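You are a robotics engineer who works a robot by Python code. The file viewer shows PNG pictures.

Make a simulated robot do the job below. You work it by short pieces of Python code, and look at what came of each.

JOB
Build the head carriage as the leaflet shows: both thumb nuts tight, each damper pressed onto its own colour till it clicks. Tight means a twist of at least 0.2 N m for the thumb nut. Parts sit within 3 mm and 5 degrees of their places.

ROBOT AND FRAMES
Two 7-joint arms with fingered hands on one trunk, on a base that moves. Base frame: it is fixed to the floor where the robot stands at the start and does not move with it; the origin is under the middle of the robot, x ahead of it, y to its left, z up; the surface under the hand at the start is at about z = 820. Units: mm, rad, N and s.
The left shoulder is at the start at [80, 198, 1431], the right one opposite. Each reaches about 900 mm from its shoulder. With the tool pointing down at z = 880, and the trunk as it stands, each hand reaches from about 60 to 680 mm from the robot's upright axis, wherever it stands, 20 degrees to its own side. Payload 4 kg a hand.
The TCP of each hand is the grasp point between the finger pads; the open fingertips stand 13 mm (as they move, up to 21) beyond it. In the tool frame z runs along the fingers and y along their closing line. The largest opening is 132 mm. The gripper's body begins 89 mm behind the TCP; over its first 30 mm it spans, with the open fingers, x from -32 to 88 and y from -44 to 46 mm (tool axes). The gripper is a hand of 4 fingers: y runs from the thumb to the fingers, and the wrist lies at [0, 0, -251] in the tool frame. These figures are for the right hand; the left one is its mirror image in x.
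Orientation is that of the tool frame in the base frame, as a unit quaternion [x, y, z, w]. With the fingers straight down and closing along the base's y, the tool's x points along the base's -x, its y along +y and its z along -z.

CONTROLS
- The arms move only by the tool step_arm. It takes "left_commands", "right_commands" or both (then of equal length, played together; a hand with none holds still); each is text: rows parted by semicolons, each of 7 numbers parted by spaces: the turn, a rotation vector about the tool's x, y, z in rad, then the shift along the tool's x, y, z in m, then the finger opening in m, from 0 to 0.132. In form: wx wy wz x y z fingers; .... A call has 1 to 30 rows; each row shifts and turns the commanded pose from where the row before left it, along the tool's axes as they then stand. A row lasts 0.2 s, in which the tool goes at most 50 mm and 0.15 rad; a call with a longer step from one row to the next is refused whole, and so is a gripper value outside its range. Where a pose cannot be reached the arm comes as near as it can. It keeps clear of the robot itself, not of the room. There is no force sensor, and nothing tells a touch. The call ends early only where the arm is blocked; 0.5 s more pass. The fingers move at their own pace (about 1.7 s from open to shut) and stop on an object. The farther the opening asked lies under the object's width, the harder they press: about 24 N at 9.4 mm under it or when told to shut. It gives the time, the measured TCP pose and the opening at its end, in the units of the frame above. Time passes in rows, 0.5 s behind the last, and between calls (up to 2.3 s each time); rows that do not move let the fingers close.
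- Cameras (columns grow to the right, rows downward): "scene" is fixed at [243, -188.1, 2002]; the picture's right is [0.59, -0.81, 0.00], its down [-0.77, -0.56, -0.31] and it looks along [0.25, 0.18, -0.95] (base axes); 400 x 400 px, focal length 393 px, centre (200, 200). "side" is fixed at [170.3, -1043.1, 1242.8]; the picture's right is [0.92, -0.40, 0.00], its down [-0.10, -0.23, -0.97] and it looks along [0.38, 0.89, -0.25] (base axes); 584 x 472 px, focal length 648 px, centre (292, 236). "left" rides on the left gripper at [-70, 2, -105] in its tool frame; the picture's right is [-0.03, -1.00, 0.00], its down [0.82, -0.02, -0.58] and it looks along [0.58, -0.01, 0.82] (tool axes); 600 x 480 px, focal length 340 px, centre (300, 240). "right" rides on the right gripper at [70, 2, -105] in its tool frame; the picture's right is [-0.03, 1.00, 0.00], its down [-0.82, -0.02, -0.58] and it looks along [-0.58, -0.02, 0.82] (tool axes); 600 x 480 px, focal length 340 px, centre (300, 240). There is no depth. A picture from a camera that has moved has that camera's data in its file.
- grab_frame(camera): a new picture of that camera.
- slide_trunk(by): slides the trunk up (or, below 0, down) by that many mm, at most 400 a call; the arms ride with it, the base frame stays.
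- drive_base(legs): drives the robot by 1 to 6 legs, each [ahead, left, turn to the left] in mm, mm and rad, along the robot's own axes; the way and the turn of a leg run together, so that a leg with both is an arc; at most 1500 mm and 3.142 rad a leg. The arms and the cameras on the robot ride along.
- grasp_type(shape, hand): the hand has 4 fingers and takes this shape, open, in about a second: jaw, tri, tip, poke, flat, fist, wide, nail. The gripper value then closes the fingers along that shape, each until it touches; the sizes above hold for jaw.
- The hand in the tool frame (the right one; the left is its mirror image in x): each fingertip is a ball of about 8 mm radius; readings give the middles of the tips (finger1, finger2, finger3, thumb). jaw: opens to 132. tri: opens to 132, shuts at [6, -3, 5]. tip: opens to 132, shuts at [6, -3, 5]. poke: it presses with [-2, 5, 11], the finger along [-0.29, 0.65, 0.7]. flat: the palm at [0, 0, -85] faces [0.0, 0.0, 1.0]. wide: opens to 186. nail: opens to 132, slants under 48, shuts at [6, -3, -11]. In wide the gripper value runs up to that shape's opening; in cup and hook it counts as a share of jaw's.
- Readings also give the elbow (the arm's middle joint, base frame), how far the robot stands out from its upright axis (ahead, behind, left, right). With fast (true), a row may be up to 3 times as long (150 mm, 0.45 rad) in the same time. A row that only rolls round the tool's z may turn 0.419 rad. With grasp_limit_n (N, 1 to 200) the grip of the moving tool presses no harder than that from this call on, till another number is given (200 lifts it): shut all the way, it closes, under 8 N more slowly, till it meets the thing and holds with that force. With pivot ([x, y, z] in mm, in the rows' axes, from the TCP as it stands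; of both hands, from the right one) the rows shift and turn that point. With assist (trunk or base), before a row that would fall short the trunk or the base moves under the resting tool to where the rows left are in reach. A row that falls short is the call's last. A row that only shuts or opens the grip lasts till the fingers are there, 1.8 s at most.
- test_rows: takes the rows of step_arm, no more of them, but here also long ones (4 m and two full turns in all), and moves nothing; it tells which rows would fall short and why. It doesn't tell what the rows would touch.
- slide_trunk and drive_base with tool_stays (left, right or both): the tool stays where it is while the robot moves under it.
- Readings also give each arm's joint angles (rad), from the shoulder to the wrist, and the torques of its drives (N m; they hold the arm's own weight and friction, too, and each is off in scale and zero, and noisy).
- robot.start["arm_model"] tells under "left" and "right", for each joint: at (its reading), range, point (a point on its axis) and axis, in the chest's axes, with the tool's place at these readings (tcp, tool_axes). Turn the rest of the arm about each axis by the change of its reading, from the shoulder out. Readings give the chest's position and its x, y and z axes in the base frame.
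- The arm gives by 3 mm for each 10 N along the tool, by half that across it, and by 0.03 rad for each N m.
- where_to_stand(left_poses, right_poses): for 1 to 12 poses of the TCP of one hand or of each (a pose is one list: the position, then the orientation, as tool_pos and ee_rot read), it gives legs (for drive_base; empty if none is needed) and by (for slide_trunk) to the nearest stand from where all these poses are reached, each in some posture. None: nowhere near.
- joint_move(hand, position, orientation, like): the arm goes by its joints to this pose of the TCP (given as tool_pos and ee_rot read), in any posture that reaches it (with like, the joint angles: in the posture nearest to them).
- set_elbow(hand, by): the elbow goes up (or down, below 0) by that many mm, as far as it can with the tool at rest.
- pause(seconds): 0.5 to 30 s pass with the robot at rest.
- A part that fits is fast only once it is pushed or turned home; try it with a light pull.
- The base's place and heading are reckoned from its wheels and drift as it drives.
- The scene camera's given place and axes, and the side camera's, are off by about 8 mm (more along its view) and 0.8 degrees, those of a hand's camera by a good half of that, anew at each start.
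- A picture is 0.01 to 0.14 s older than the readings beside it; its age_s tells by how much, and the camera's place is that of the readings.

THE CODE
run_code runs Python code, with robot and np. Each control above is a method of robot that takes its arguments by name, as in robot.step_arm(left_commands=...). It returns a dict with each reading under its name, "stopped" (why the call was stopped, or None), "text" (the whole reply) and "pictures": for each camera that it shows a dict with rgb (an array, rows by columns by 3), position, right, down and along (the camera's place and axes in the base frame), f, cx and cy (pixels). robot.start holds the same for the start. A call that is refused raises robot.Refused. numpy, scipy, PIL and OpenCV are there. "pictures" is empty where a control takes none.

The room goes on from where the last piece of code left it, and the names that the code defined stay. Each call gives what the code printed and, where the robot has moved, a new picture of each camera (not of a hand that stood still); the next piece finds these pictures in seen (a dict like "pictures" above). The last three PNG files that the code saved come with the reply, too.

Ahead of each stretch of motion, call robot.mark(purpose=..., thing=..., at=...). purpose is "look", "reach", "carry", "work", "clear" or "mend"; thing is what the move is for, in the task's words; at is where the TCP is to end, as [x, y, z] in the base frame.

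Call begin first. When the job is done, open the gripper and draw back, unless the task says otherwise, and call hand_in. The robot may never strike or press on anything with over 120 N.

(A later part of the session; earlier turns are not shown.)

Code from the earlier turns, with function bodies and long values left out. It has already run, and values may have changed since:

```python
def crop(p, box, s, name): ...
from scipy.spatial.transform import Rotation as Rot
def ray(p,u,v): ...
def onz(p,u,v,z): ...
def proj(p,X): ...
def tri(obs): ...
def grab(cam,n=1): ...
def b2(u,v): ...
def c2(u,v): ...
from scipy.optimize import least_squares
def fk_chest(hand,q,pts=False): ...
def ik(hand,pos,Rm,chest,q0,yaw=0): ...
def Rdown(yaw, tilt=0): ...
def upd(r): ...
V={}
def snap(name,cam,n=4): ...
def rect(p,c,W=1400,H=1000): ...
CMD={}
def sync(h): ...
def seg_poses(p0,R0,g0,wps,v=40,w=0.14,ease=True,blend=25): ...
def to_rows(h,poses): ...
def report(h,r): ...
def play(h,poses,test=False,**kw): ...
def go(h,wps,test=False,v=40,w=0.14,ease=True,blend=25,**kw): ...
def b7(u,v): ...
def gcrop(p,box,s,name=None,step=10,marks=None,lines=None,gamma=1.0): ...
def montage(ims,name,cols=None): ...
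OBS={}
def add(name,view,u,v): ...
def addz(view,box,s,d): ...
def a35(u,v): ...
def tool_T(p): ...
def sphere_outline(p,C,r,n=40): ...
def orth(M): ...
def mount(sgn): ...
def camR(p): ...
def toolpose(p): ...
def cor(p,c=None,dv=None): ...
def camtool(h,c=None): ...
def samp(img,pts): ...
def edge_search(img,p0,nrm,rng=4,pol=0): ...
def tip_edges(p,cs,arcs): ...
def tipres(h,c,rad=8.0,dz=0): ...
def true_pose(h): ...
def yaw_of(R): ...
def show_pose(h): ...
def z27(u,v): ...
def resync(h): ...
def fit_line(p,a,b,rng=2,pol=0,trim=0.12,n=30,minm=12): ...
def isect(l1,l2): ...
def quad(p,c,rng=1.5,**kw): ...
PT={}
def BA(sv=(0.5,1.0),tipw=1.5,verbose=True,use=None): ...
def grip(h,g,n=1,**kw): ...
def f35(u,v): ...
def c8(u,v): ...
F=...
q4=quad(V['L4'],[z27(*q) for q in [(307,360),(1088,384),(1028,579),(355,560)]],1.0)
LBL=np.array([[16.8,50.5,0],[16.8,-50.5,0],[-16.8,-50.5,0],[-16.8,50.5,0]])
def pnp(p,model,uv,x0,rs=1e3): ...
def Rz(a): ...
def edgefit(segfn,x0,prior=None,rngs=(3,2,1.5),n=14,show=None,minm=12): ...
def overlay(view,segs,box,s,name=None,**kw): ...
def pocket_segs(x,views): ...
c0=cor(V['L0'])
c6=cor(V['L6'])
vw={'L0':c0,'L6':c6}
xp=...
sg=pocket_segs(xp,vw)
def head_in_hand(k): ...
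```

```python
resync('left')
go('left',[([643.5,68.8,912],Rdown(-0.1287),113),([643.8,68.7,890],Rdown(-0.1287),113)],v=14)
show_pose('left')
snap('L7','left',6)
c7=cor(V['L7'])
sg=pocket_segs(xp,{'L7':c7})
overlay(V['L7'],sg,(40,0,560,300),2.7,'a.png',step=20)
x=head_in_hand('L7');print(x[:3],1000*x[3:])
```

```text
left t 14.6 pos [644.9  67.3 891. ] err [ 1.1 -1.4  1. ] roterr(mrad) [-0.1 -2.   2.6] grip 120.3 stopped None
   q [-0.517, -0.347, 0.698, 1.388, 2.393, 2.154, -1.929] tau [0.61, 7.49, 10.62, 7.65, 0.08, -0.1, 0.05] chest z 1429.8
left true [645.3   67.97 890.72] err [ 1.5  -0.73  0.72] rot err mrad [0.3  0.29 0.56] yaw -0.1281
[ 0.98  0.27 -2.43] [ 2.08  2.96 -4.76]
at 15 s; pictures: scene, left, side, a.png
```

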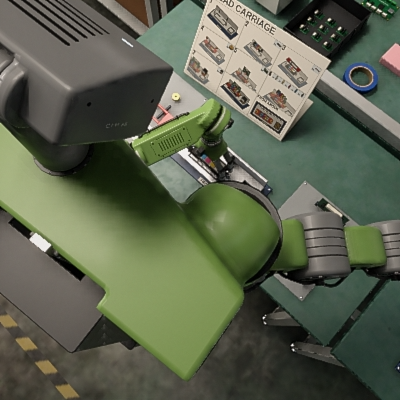

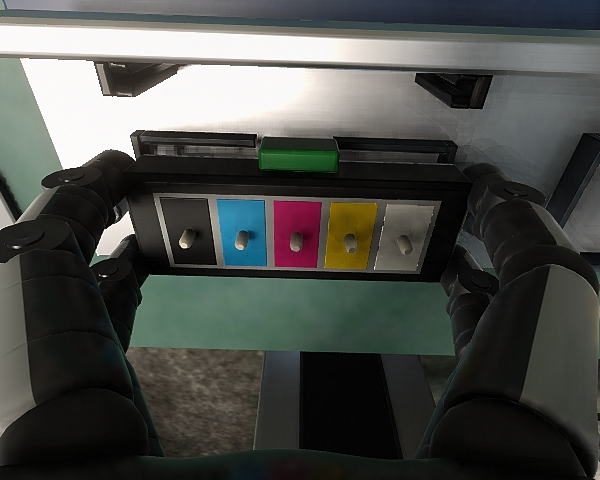

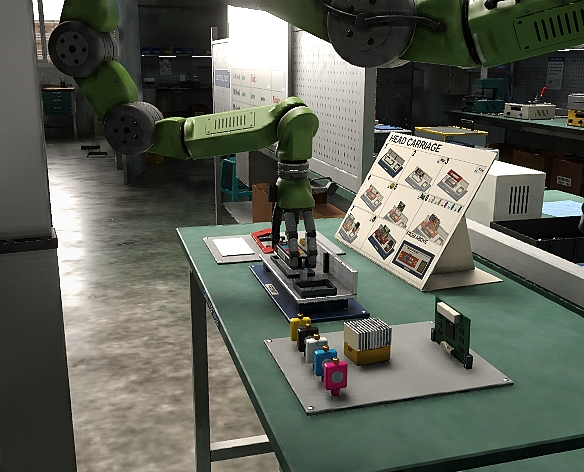

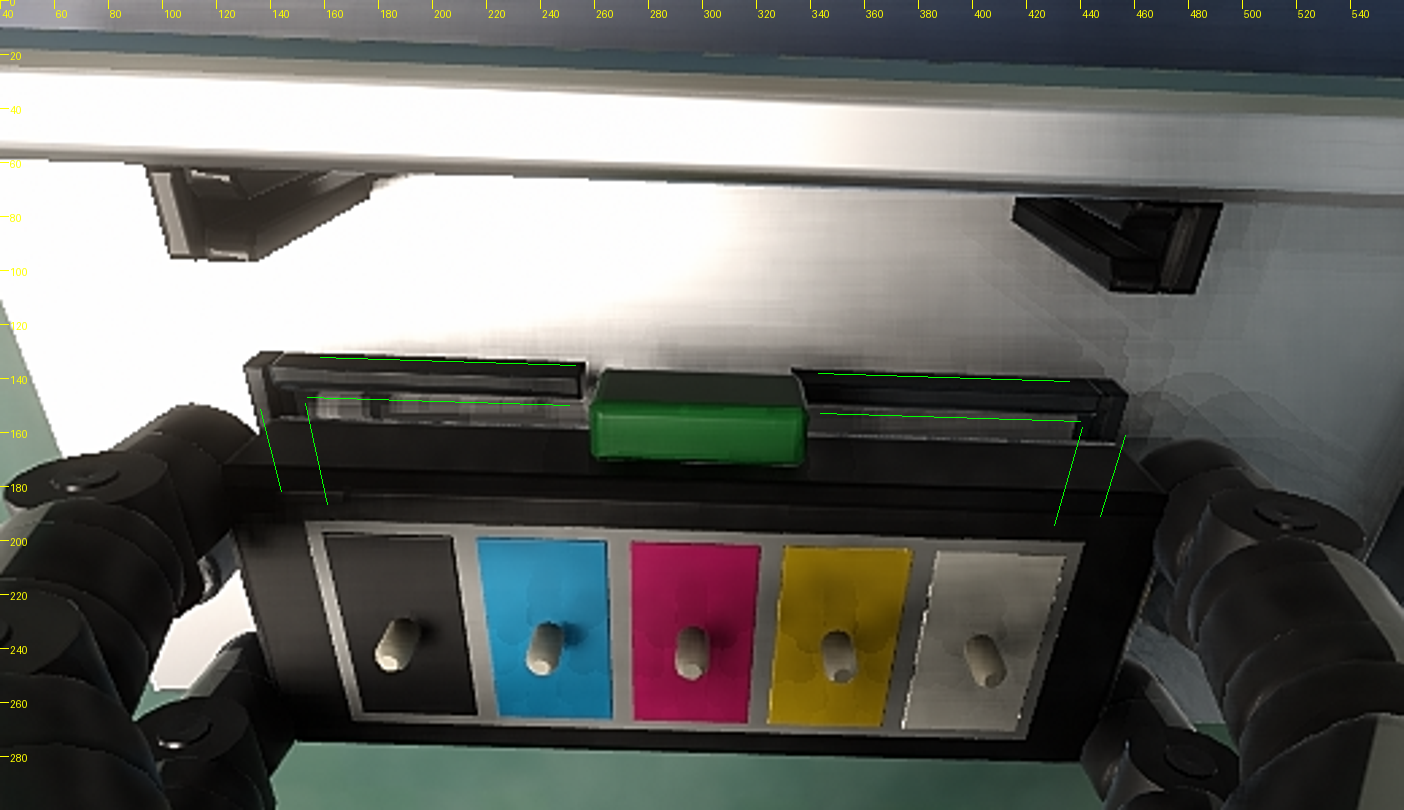

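```python
resync('left')
R=Rdown(-0.1287)
play('left',[(np.array(p),R,113) for p in ([644.3,68.6,889.5],[643.9,68.9,887],[643.9,68.9,883.5],[643.9,68.9,880],[643.9,68.9,877.5],[643.9,68.9,876.8])])
show_pose('left')
snap('L8','left',6)
c8_=cor(V['L8'])
sg=pocket_segs(xp,{'L8':c8_})
overlay(V['L8'],sg,(40,60,560,330),2.7,'a.png',step=20,gamma=0.7)
x=head_in_hand('L8');print(x[:3],1000*x[3:])
x,e=pnp(c8_,LBL,quad(V['L8'],q4-[0.8,0.3],1.5),[643,69,880,0,0,-0.12],0.02);print(x[:3],1000*x[3:],e)
gcrop(snap('D3','side',4),(250,220,350,310),9,'b.png')
```

```text
left t 16.0 pos [644.3  69.1 879.1] err [0.4 0.2 2.3] roterr(mrad) [ 1.9 -2.1  2.6] grip 120.5 stopped None
   q [-0.515, -0.339, 0.665, 1.379, 2.423, 2.103, -1.899] tau [-1.02, 6.65, 9.79, 7.06, 0.45, 0.24, 0.06] chest z 1429.8
left true [643.46  69.46 877.45] err [-0.44  0.56  0.65] rot err mrad [ 0.05 -2.14  0.21] yaw -0.1285
[ 0.98  0.41 -2.48] [ 1.77  3.85 -4.35]
[642.53  70.   879.93] [  -1.35    1.97 -124.13] 0.1685513348923564
at 16 s; pictures: scene, left, side, a.png, b.png
```

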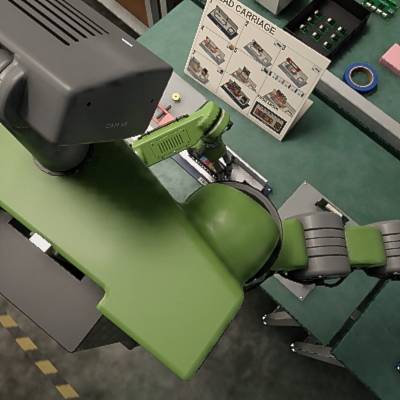

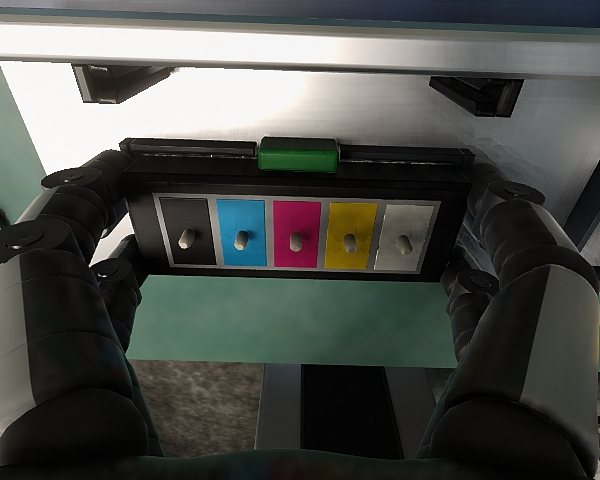

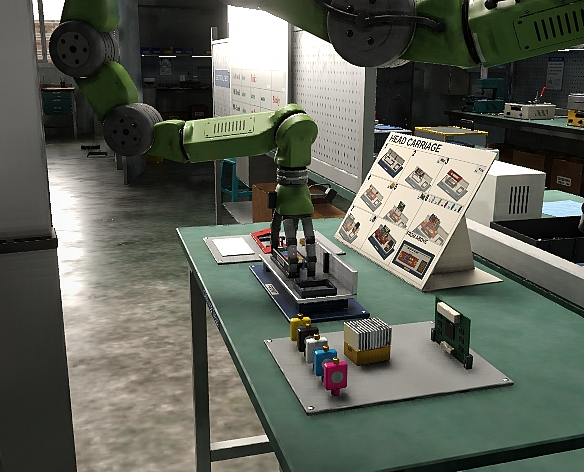

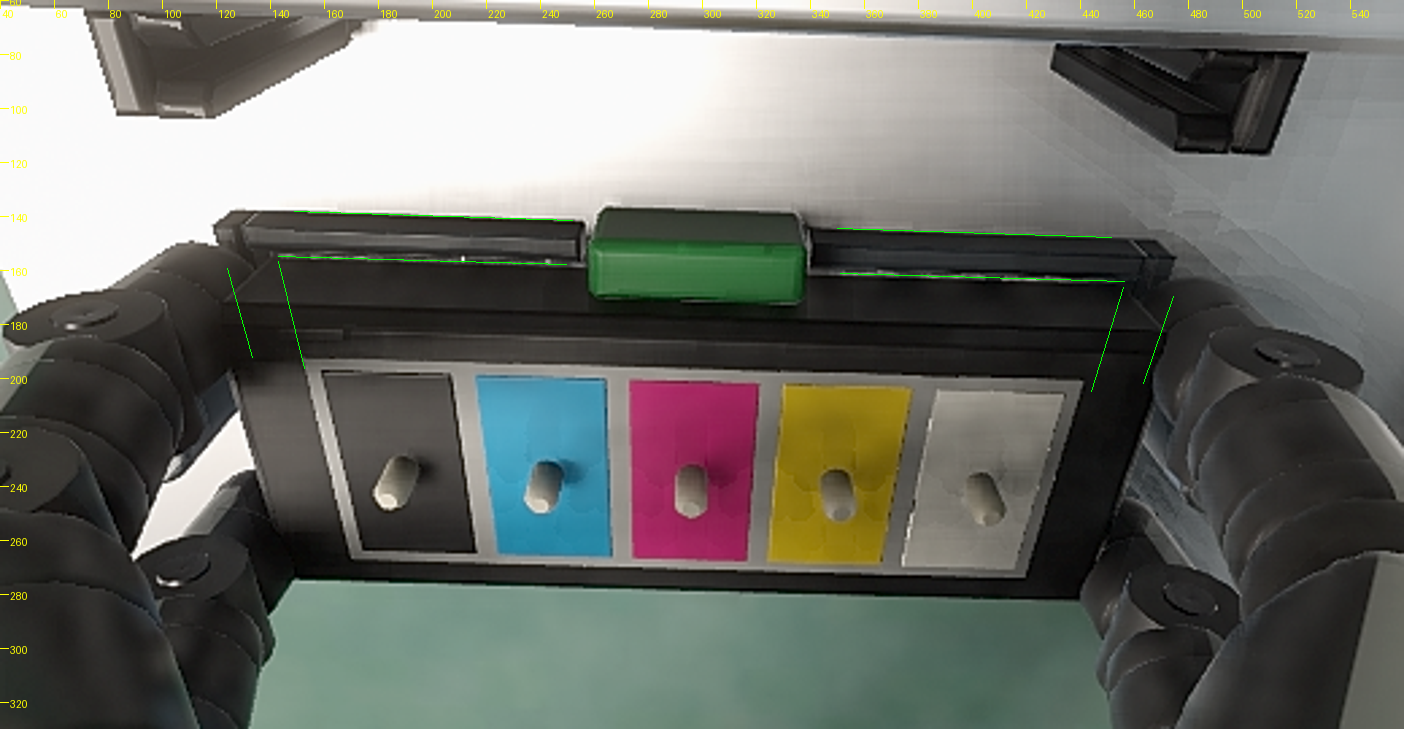

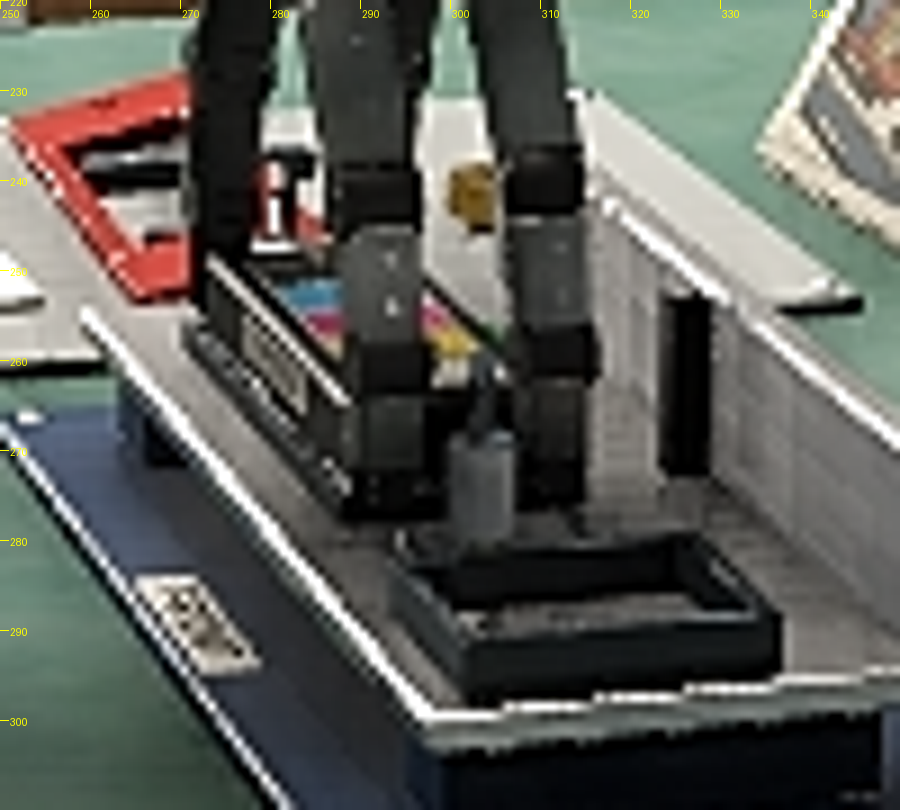

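```python
robot.mark(purpose='clear',thing='print head',at=[646,70,948])
p,R,_=CMD['left']
ps=[(p,R,132),(p,R,132)]+seg_poses(p,R,132,[(p+[0,0,38],R,132,20),([648,72,950],R,132,30)])
play('left',ps)
show_pose('left')
snap('L9','left',6)
gcrop(V['L9'],(90,0,510,260),3.4,'a.png',step=20)
def clamp_segs(x,views):
    O=x[:3];R=Rot.from_euler('ZYX',[x[3]/1000,x[4]/1000,x[5]/1000]).as_matrix();W,L,th,w,l=x[6:11];S=[]
    def seg(p,A,B,pol=0): S.append((p,O+R@np.array(A),O+R@np.array(B),pol))
    for k,p in views.items():
        if k=='L1':
            seg(p,[-W,L-3,0],[-W,-L+3,0]);seg(p,[-W+3,L,0],[W-10,L,0]);seg(p,[-W+3,-L,0],[W-3,-L,0]);seg(p,[W,-20,-th],[W,-L+5,-th])
            seg(p,[w,20,0],[w,-25,0]);seg(p,[-w,25,-th],[-w,-25,-th]);seg(p,[-w+3,l,-th],[w-6,l,-th]);seg(p,[-w+3,-l,-th],[w-6,-l,-th])
        if k=='L0':
            seg(p,[-W,-5,0],[-W,-L+3,0]);seg(p,[-W+3,-L,0],[W-3,-L,0]);seg(p,[-W+3,-L,-th],[-5,-L,-th]);seg(p,[-w,-5,-th],[-w,-25,-th]);seg(p,[-w+3,-l,0],[w-3,-l,0])
        if k=='L2':
            seg(p,[-W,40,0],[-W,-L+3,0]);seg(p,[-W+1,-L,0],[-W+10,-L,0])
    return S
c1=cor(V['L1'])
hL=onz(c1,*a35(279,132),837);hR=PT['cl_holeR'];print(hL,hR,np.linalg.norm(hL-hR))
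vw={'L0':cor(V['L0']),'L1':c1,'L2':cor(V['L2'])}
d=hL-hR
xc=edgefit(lambda x:clamp_segs(x,vw),np.r_[(hL+hR)/2,1000*np.arctan2(-d[0],d[1]),-220,0,26,91,7,18,52],rngs=(4,3,2,1.5),prior=lambda x:[x[5]/10])
print(xc)
sg=clamp_segs(xc,vw)
montage([overlay(V['L1'],sg,(140,0,480,120),4.2),overlay(V['L0'],sg,(0,0,170,120),4.2)],'b.png',1)
```

```text
left t 18.6 pos [648.4  72.8 951.2] err [0.4 0.8 1.2] roterr(mrad) [-2.   0.1  4.6] grip 130.9 stopped None
   q [-0.499, -0.421, 0.887, 1.414, 2.236, 2.395, -2.101] tau [0.14, 7.81, 10.51, 6.75, -0.07, 0.05, 0.01] chest z 1429.8
left true [647.15  71.82 949.5 ] err [-0.85 -0.18 -0.5 ] rot err mrad [-2.08 -1.26  1.92] yaw -0.1268
[710.13 421.46 837.  ] [685.5  267.5  836.81] 155.9171386727456
edge res [0.3, 0.3, 0.3, 0.1, -0.7, 0.2, 0.8, 0.0, 1.3, -0.0, -0.2, -0.9, -0.8, -0.2, -0.1]
[ 697.43  345.02  835.96 -155.23 -234.55  -10.08   25.45   90.27    8.25   18.51   54.39]
at 19 s; pictures: scene, left, side, a.png, b.png
```

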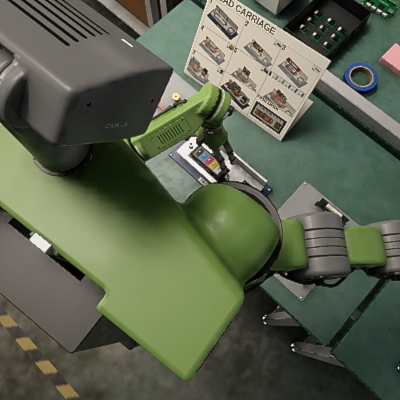

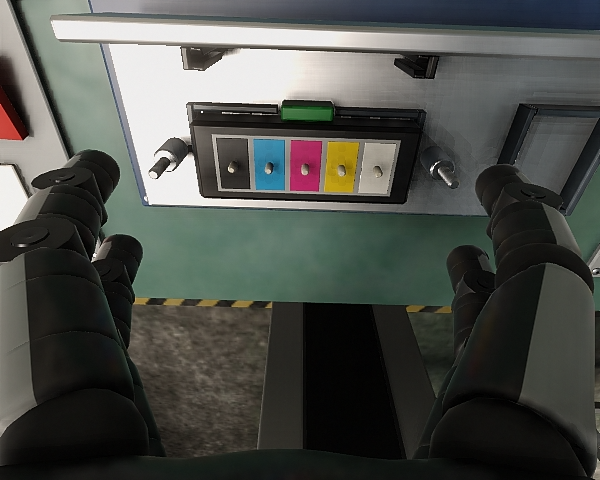

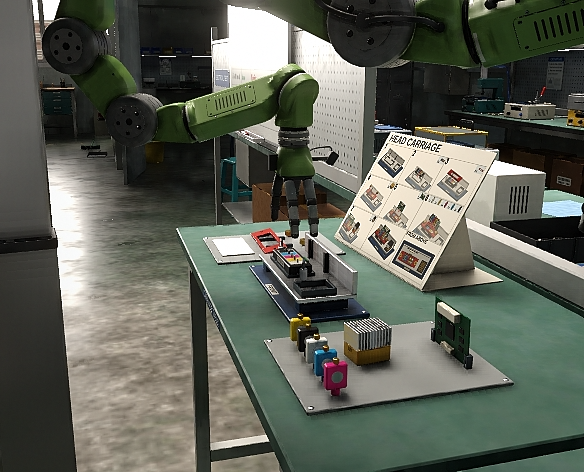

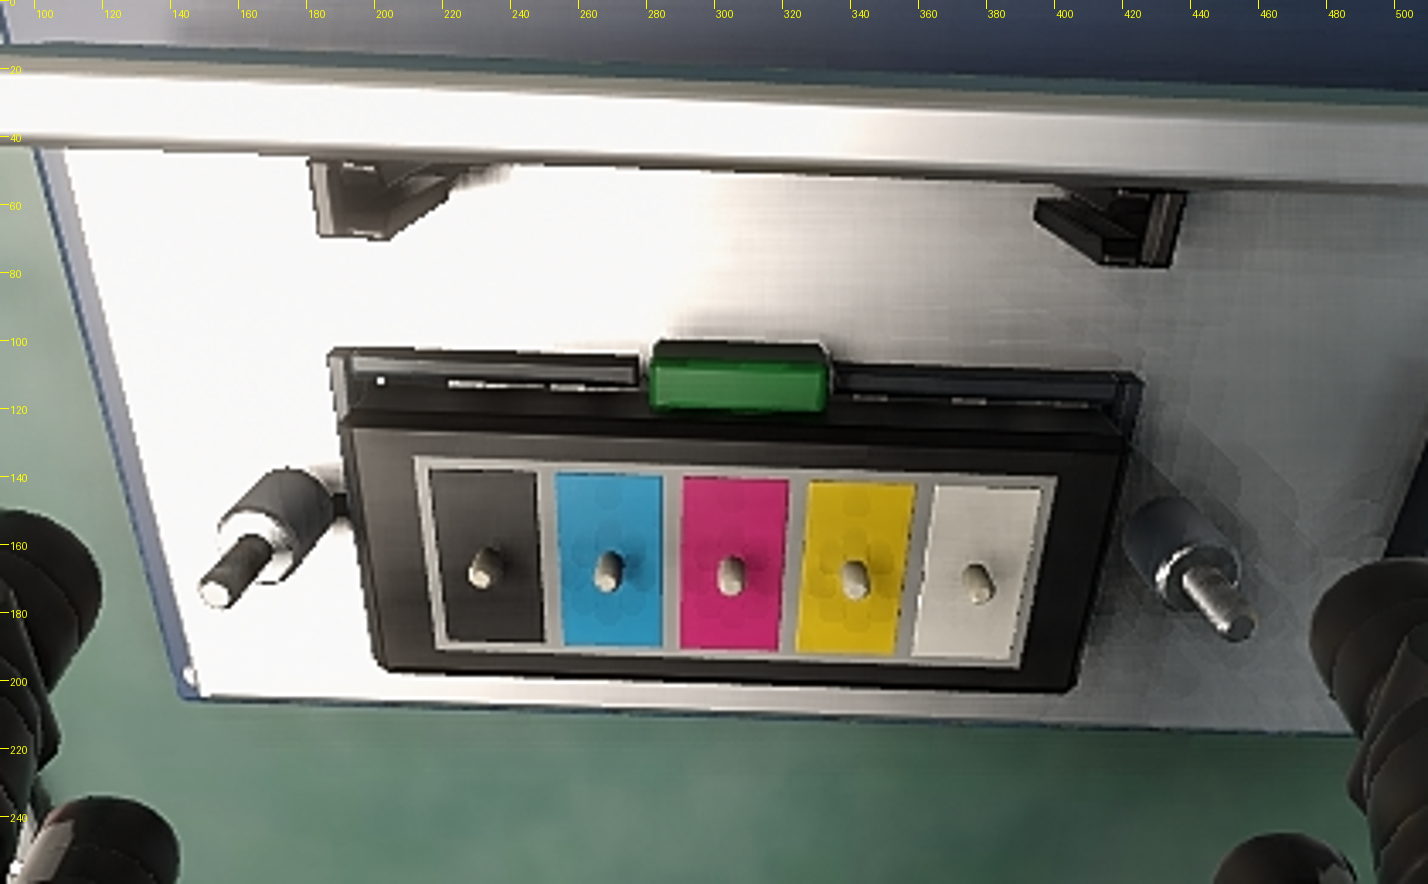

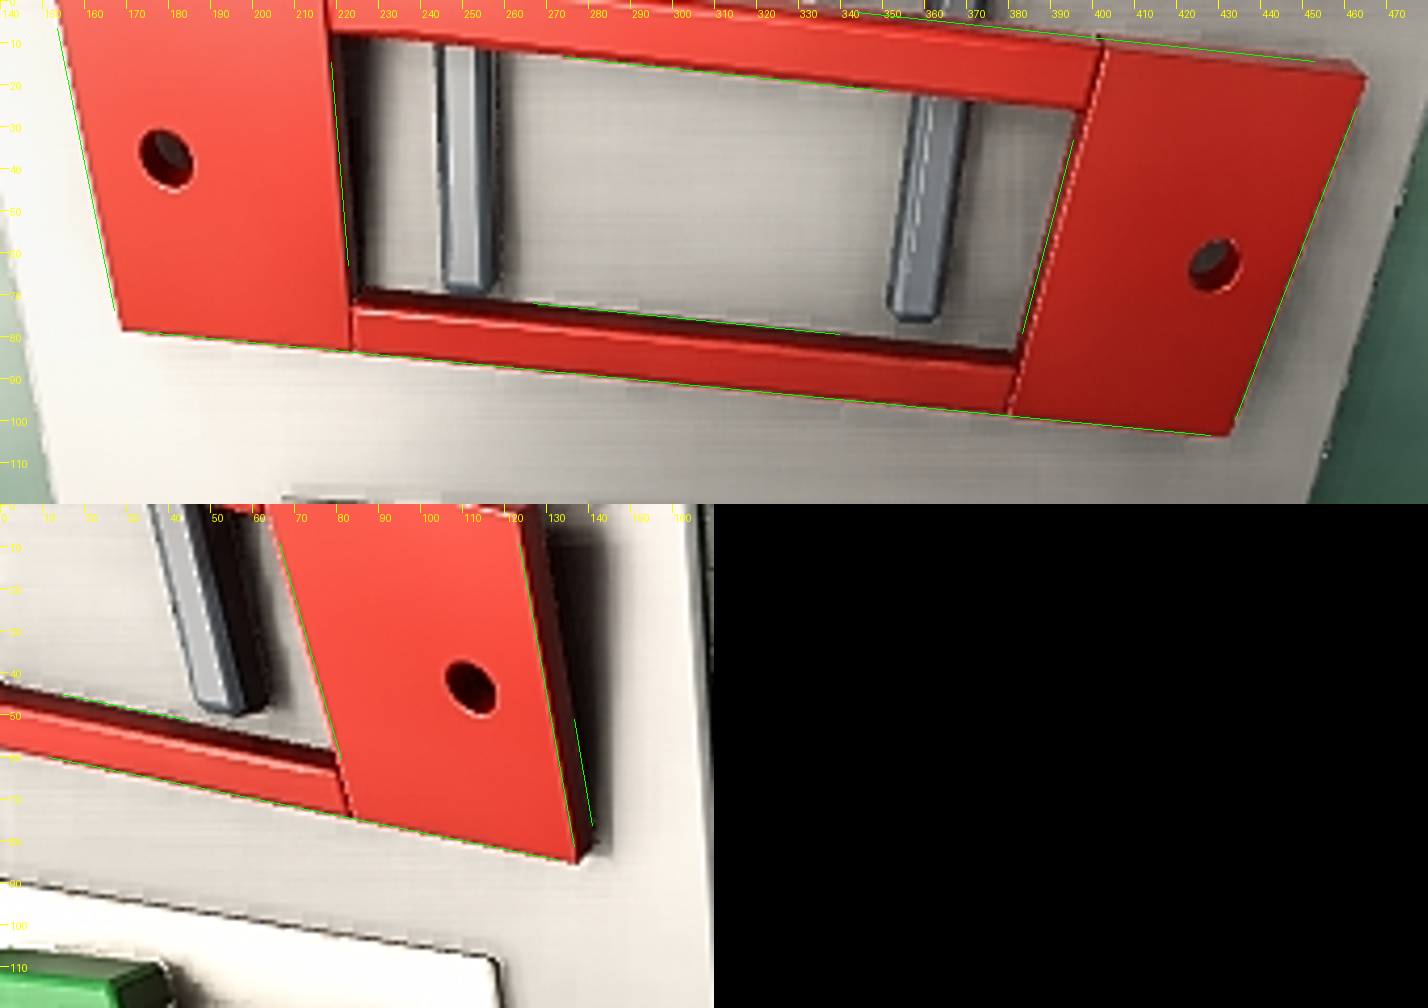

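```python
def z34(u,v): return (90+u/3.4,v/3.4)
add('studL','L9',*z34(215,594));add('studR','L9',*z34(1238,627));add('studL','L0',270+129/6,50+468/6);add('studR','L0',430+(1514-840)/6,70+584/6)
add('shL','L9',*z34(257,547));add('shR','L9',*z34(1198,576));add('shL','L0',270+135/6,50+412/6);add('shR','L0',430+(1411-840)/6,70+518/6)
for k in('studL','studR','shL','shR'): print(k,*tri([(cor(V[a]),*b) for a,b in OBS[k].items()]))
q9=quad(V['L9'],[z34(*q) for q in [(414,457),(1056,477),(1019,668),(437,648)]],1.2)
xh,e=pnp(cor(V['L9']),LBL,q9,[643,69,880,0,0,-0.12],0.02);print(xh[:3],1000*xh[3:],e)
for n,uv in zip(['BL','BR','FR','FL'],q9): add('h3_lbl'+n,'L9',*uv)
cy=-0.155
Rcl=Rz(cy)@Rot.from_rotvec([0,-0.16,0]).as_matrix()@Rdown(np.pi/2)
print(Rcl)
resync('left')
robot.mark(purpose='reach',thing='clamp frame',at=[695,345,846])
tgt=np.array([697,345,836])-Rcl[:,2]*80
wp=[([675,200,955],Rdown(0.6),100),(tgt,Rcl,64)]
go('left',wp,test=True)
```

```text
studL [652.26 146.67 894.92] [array([0.1, 0.3]), array([-0. , -0.3])]
studR [634.55  -7.03 898.38] [array([-0., -0.]), array([0., 0.])]
shL [652.18 146.55 875.99] [array([0.1, 0.1]), array([-0. , -0.1])]
shR [633.29  -8.41 877.07] [array([0.1, 0.2]), array([-0. , -0.2])]
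[642.26  68.63 877.87] [  -6.68    4.42 -122.18] 0.11649492848593468
[[-0.15 -0.98  0.16]
 [-0.99  0.15 -0.02]
 [-0.   -0.16 -0.99]]
every row is in reach
left fingertips at the last pose, as now bent (base frame): [[618.0, 376.0, 900.0], [612.0, 340.0, 900.0], [756.0, 317.0, 923.0], [762.0, 353.0, 923.0]]
13 rows
at 19 s; pictures: scene, side
```

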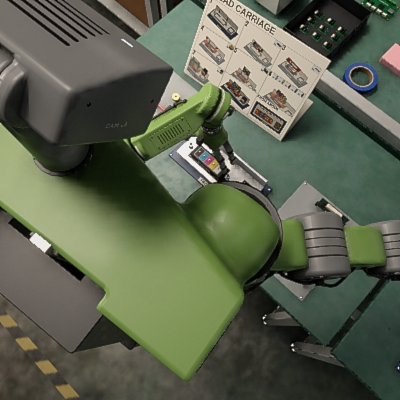

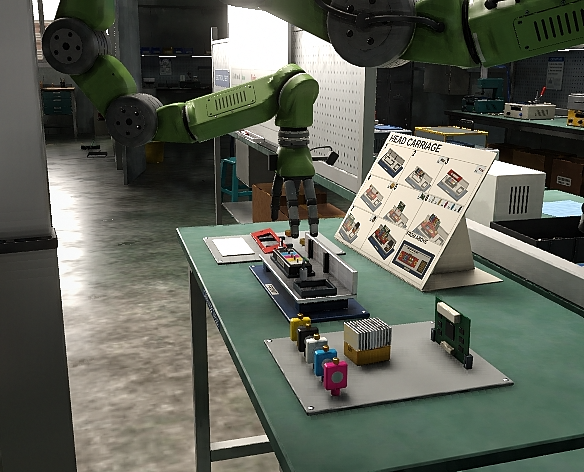

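```python
r=go('left',wp)
show_pose('left');print(r['left_fingertips'])
snap('L10','left',6)
vw={'L1':cor(V['L10'])}
sg=clamp_segs(xc,vw)
overlay(V['L10'],sg,(60,0,540,400),2.7,'a.png',step=20)
```

```text
left t 21.7 pos [685.2 347.4 916.3] err [0.79 0.43 1.32] roterr(mrad) [ 1.7  3.7 -3.9] grip 59.9 stopped None
   q [0.374, -0.354, 0.595, 1.6, 2.505, 2.105, -1.234] tau [-0.38, 6.18, 9.29, 7.51, 0.0, -0.18, 0.12] chest z 1429.5
left true [685.46 346.86 915.8 ] err [ 1.05 -0.11  0.82] rot err mrad [ 0.31  2.87 -4.9 ] yaw 1.4109
[[-17.5, 35.0, 3.6], [18.0, 34.3, 4.8], [17.6, -34.4, 5.0], [-17.4, -40.1, 4.3]]
at 22 s; pictures: scene, left, side, a.png
```

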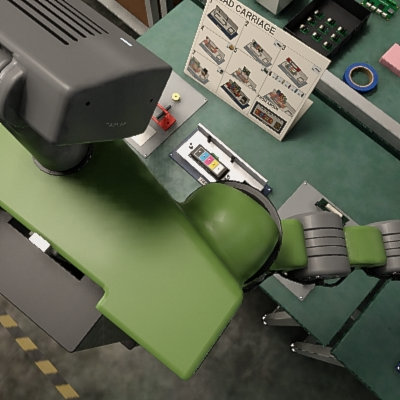

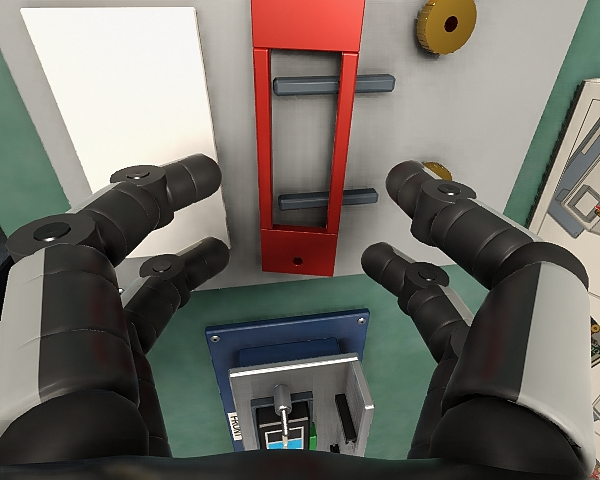

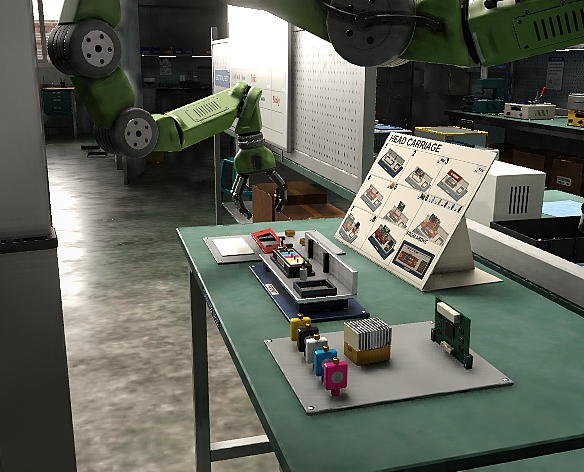

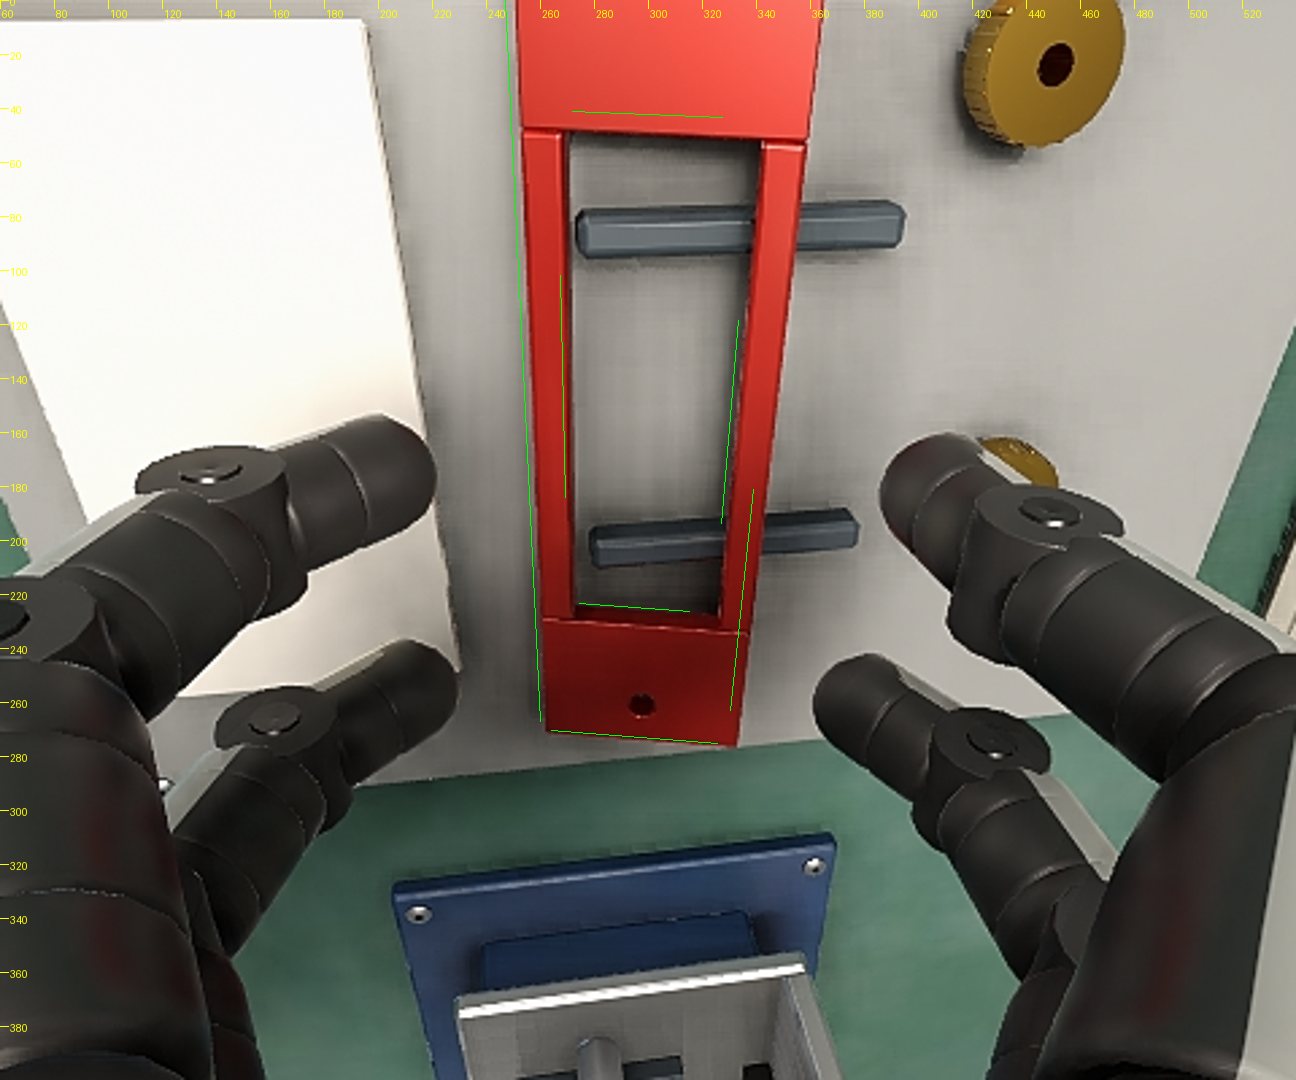

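```python
p=V['L10']
montage([gcrop(p,b,10,gamma=0.8) for b in [(5,0,45,40),(175,0,215,40),(245,245,285,285),(280,240,320,280),(245,210,285,250),(240,30,280,70),(195,320,235,360),(340,300,380,340),(265,385,305,425),(265,415,305,455),(210,230,250,270),(315,255,355,295)]],'a.png',4)
p=V['L1']
montage([gcrop(p,b,10,gamma=0.8) for b in [(160,18,200,58),(205,65,245,105),(150,60,190,100),(445,0,485,40)]]+[gcrop(V['L5'],(525,95,565,135),10),gcrop(V['L5'],(50,15,90,55),10),gcrop(V['L5'],(350,30,390,70),10),gcrop(V['L9'],(5,120,45,160),10)],'b.png',4)
```

```text
at 22 s; pictures: a.png, b.png
```

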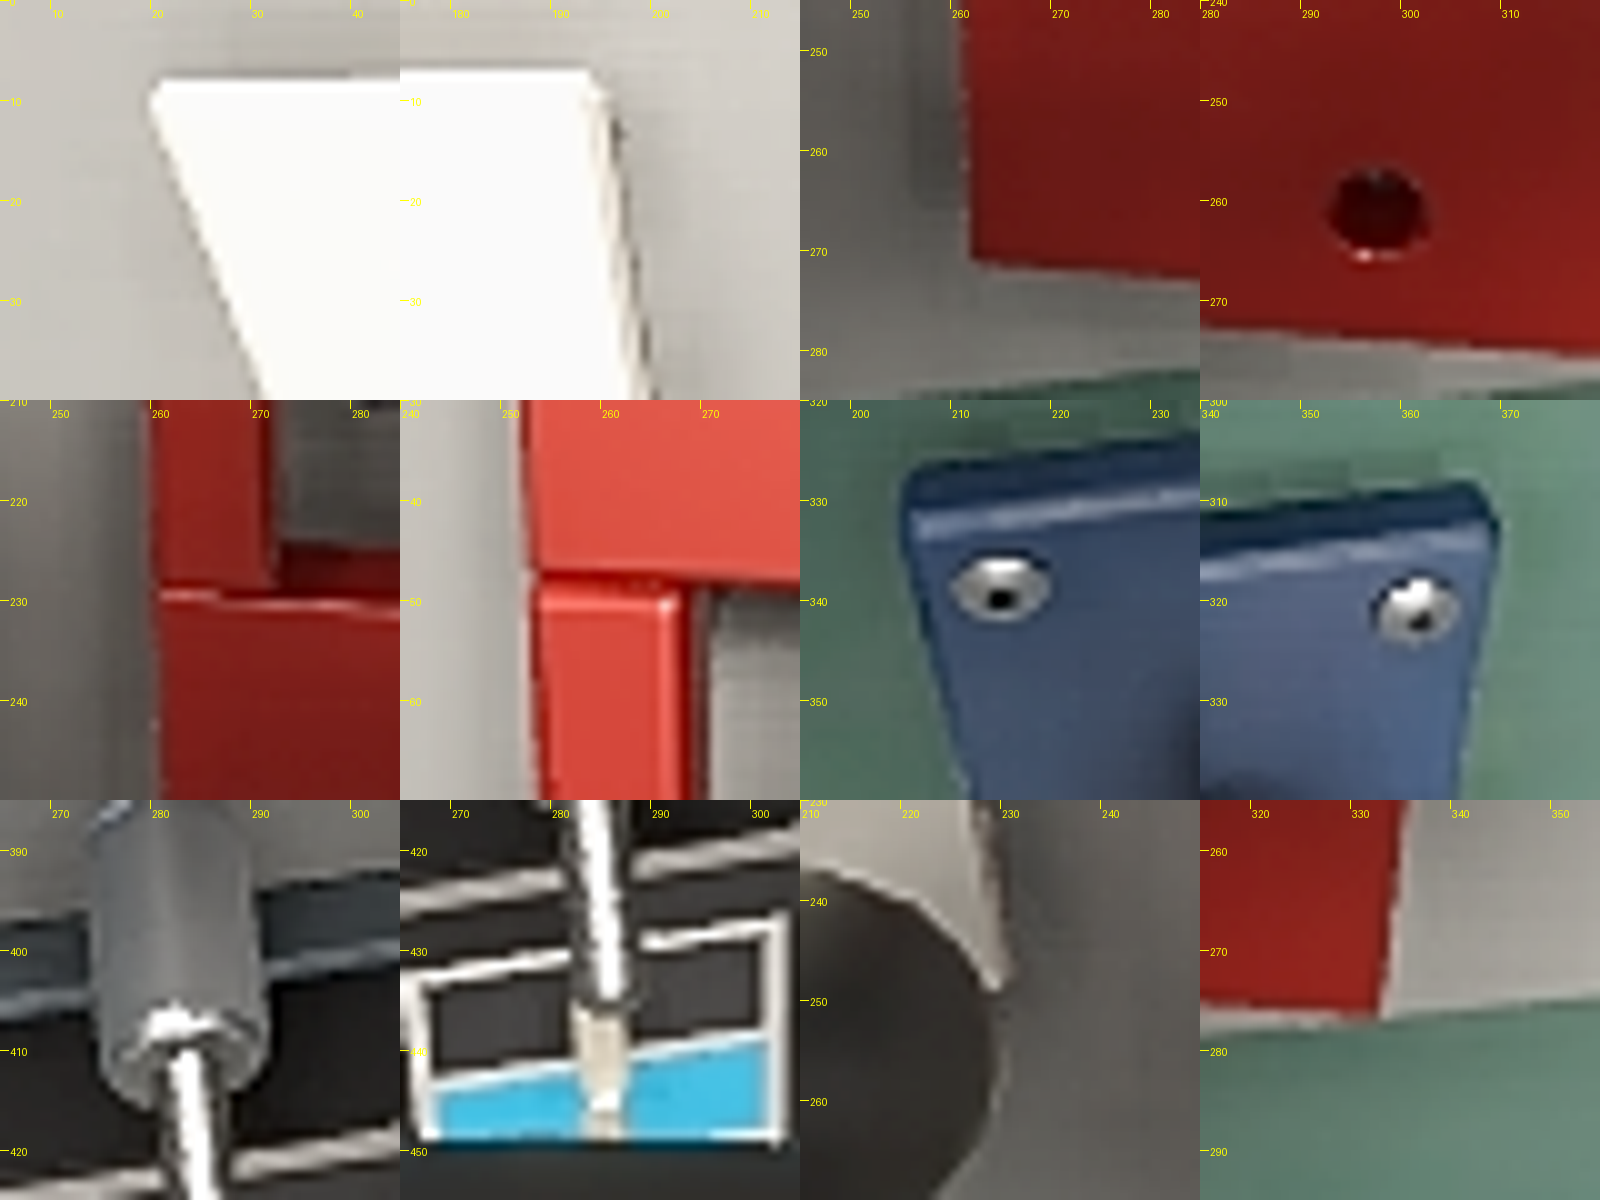

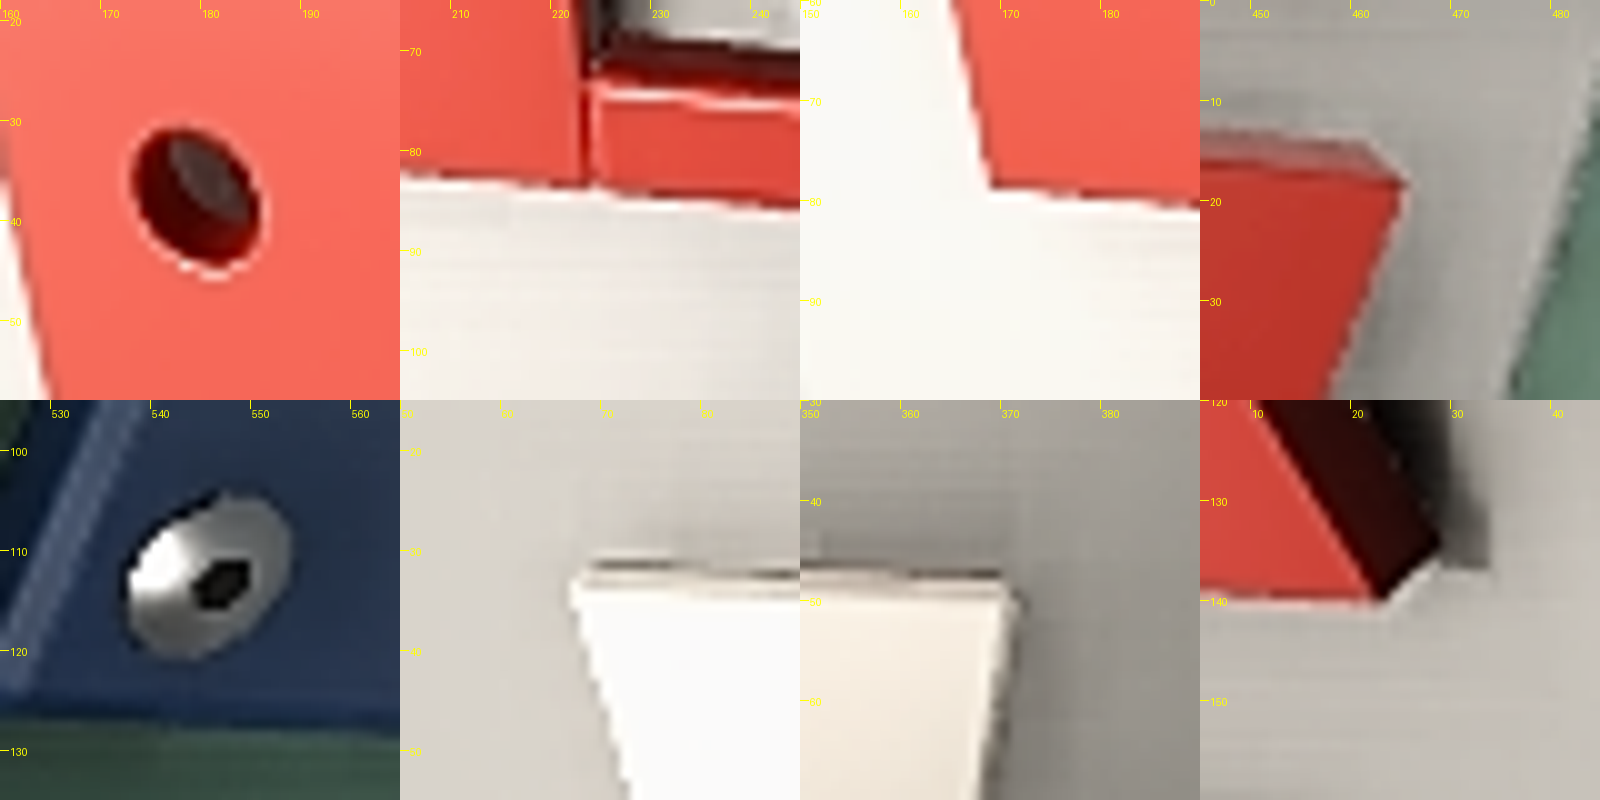

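```python
for k,uv in {'padBL':(194.6,7.5),'cl_FR':(262.2,271),'cl_holeR':(297.7,261.1),'cl_FRi':(260.6,228.8),'cl_FLi':(253,48.2),'fx_screwFL':(215,338.8),'shL':(283.5,411.2),'studL':(285.6,434.6),'h3_lblBL':(304,426),'cl_BR':(332.9,277),'padBR':(229.9,249.3),'nut1':(451,24)}.items(): add(k,'L10',*uv)
add('cl_FLi','L1',223.6,83.9);add('cl_BR','L1',465.6,18.2);add('cl_BR','L0',122.8,2.5)
add('fx_screwFL','L5',545.8,112.8);add('padBL','L5',66.9,33.6);add('padBR','L5',371.3,49.2);add('cl_FR','L9',23.2,140.2)
add('nut1','S0',*b7(420,196));add('nut1','D0',*c8(760,124))
for k in('studL','studR'): add(k,'D0',*c8(*F[k][2]))
BA()
for k in ['cl_holeR','cl_FR','cl_FRi','cl_FLi','cl_BR','padBL','padBR','trL_FR','studL','studR','shL','shR','nut1','h3_lblBL','fx_screwFL']: print(k,PT[k])
```

```text
left [  1.75   0.23  -4.04   1.71  -3.99 -10.73] +- [0.4  0.59 0.76 2.12 1.98 1.41]
right [ 0.88  0.6   1.37  2.39  0.06 -4.54] +- [0.78 0.81 0.78 4.84 4.51 2.25]
scene [ 5.56  4.83  1.43 -5.54 -3.3  -3.25] +- [5.79 5.78 4.3  4.55 4.46 3.16]
side [-1.64 -0.76 -9.67 -7.28 -2.94 -4.61] +- [3.11 4.36 5.06 3.21 2.28 6.  ]
tip [ 8.37 -0.02] cost 41.21425954919367
L0 22 rms 0.20 [-0.44  0.52 -0.04  0.31  0.24 -0.1 ] []
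L1 17 rms 0.20 [ 0.27 -0.06  0.11 -0.18 -0.07  0.33] []
S0 10 rms 0.22 None []
L10 12 rms 0.35 [-0.49  0.31 -0.02  0.19  0.36  0.32] [('padBR', [0.4, -1.2])]
L2 13 rms 0.10 [-0.07 -0.6   0.88 -0.3   0.1   0.23] []
L9 6 rms 0.15 [0.01 0.02 0.27 0.49 0.07 0.4 ] []
L3 12 rms 0.08 [ 0.72  0.22 -0.29  0.11 -0.33 -0.59] []
L5 3 rms 0.22 [ 0.23 -0.39 -1.04 -0.33 -0.21 -0.62] []
D0 11 rms 0.10 None []
L6 3 rms 0.07 [-0.12 -0.    0.01  0.01  0.09  0.06] []
cl_holeR [686.   267.72 837.78]
cl_FR [659.34 259.78 831.63]
cl_FRi [665.27 296.31 831.96]
cl_FLi [682.12 400.8  833.19]
cl_BR [708.88 252.03 843.71]
padBL [658.58 420.09 827.59]
padBR [641.18 281.76 826.55]
trL_FR [546.46 254.15 824.57]
studL [652.55 146.94 895.52]
studR [634.03  -7.72 897.06]
shL [652.61 146.77 876.9 ]
shR [632.96  -8.85 875.9 ]
nut1 [778.59 398.07 840.32]
h3_lblBL [665.43 116.97 877.77]
fx_screwFL [606.04 192.53 827.5 ]
at 22 s; pictures: none, as the robot has not moved
```

```python
resync('left')
cy=-0.159
Rcl=Rz(cy)@Rot.from_rotvec([0,-0.16,0]).as_matrix()@Rdown(np.pi/2)
g=np.array([697.9,344.8,842.6])
ps=seg_poses(*CMD['left'],[(g-Rcl[:,2]*18,Rcl,64,22),(g,Rcl,64,9)])
r=play('left',ps)
show_pose('left');print(r['left_fingertips'])
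snap('L11','left',4)
gcrop(V['L11'],(100,0,500,400),3,'a.png',step=20)
gcrop(snap('D4','side',4),(230,205,310,265),12,'b.png')
```

```text
left t 23.5 pos [697.8 344.2 846.6] err [-0.1 -0.6  4. ] roterr(mrad) [ 5.   6.2 -4. ] grip 63.6 stopped None
   q [0.351, -0.241, 0.429, 1.452, 2.644, 1.819, -1.08] tau [-0.41, 5.82, 6.28, 4.79, 0.1, -0.2, -0.01] chest z 1430.9
left true [696.94 345.32 847.08] err [-0.96  0.52  4.48] rot err mrad [ 5.73  7.83 -0.94] yaw 1.4102
[[-18.2, 40.1, 5.6], [17.7, 38.6, 5.1], [17.9, -40.1, 4.6], [-17.4, -40.1, 4.3]]
at 23 s; pictures: scene, left, side, a.png, b.png
```

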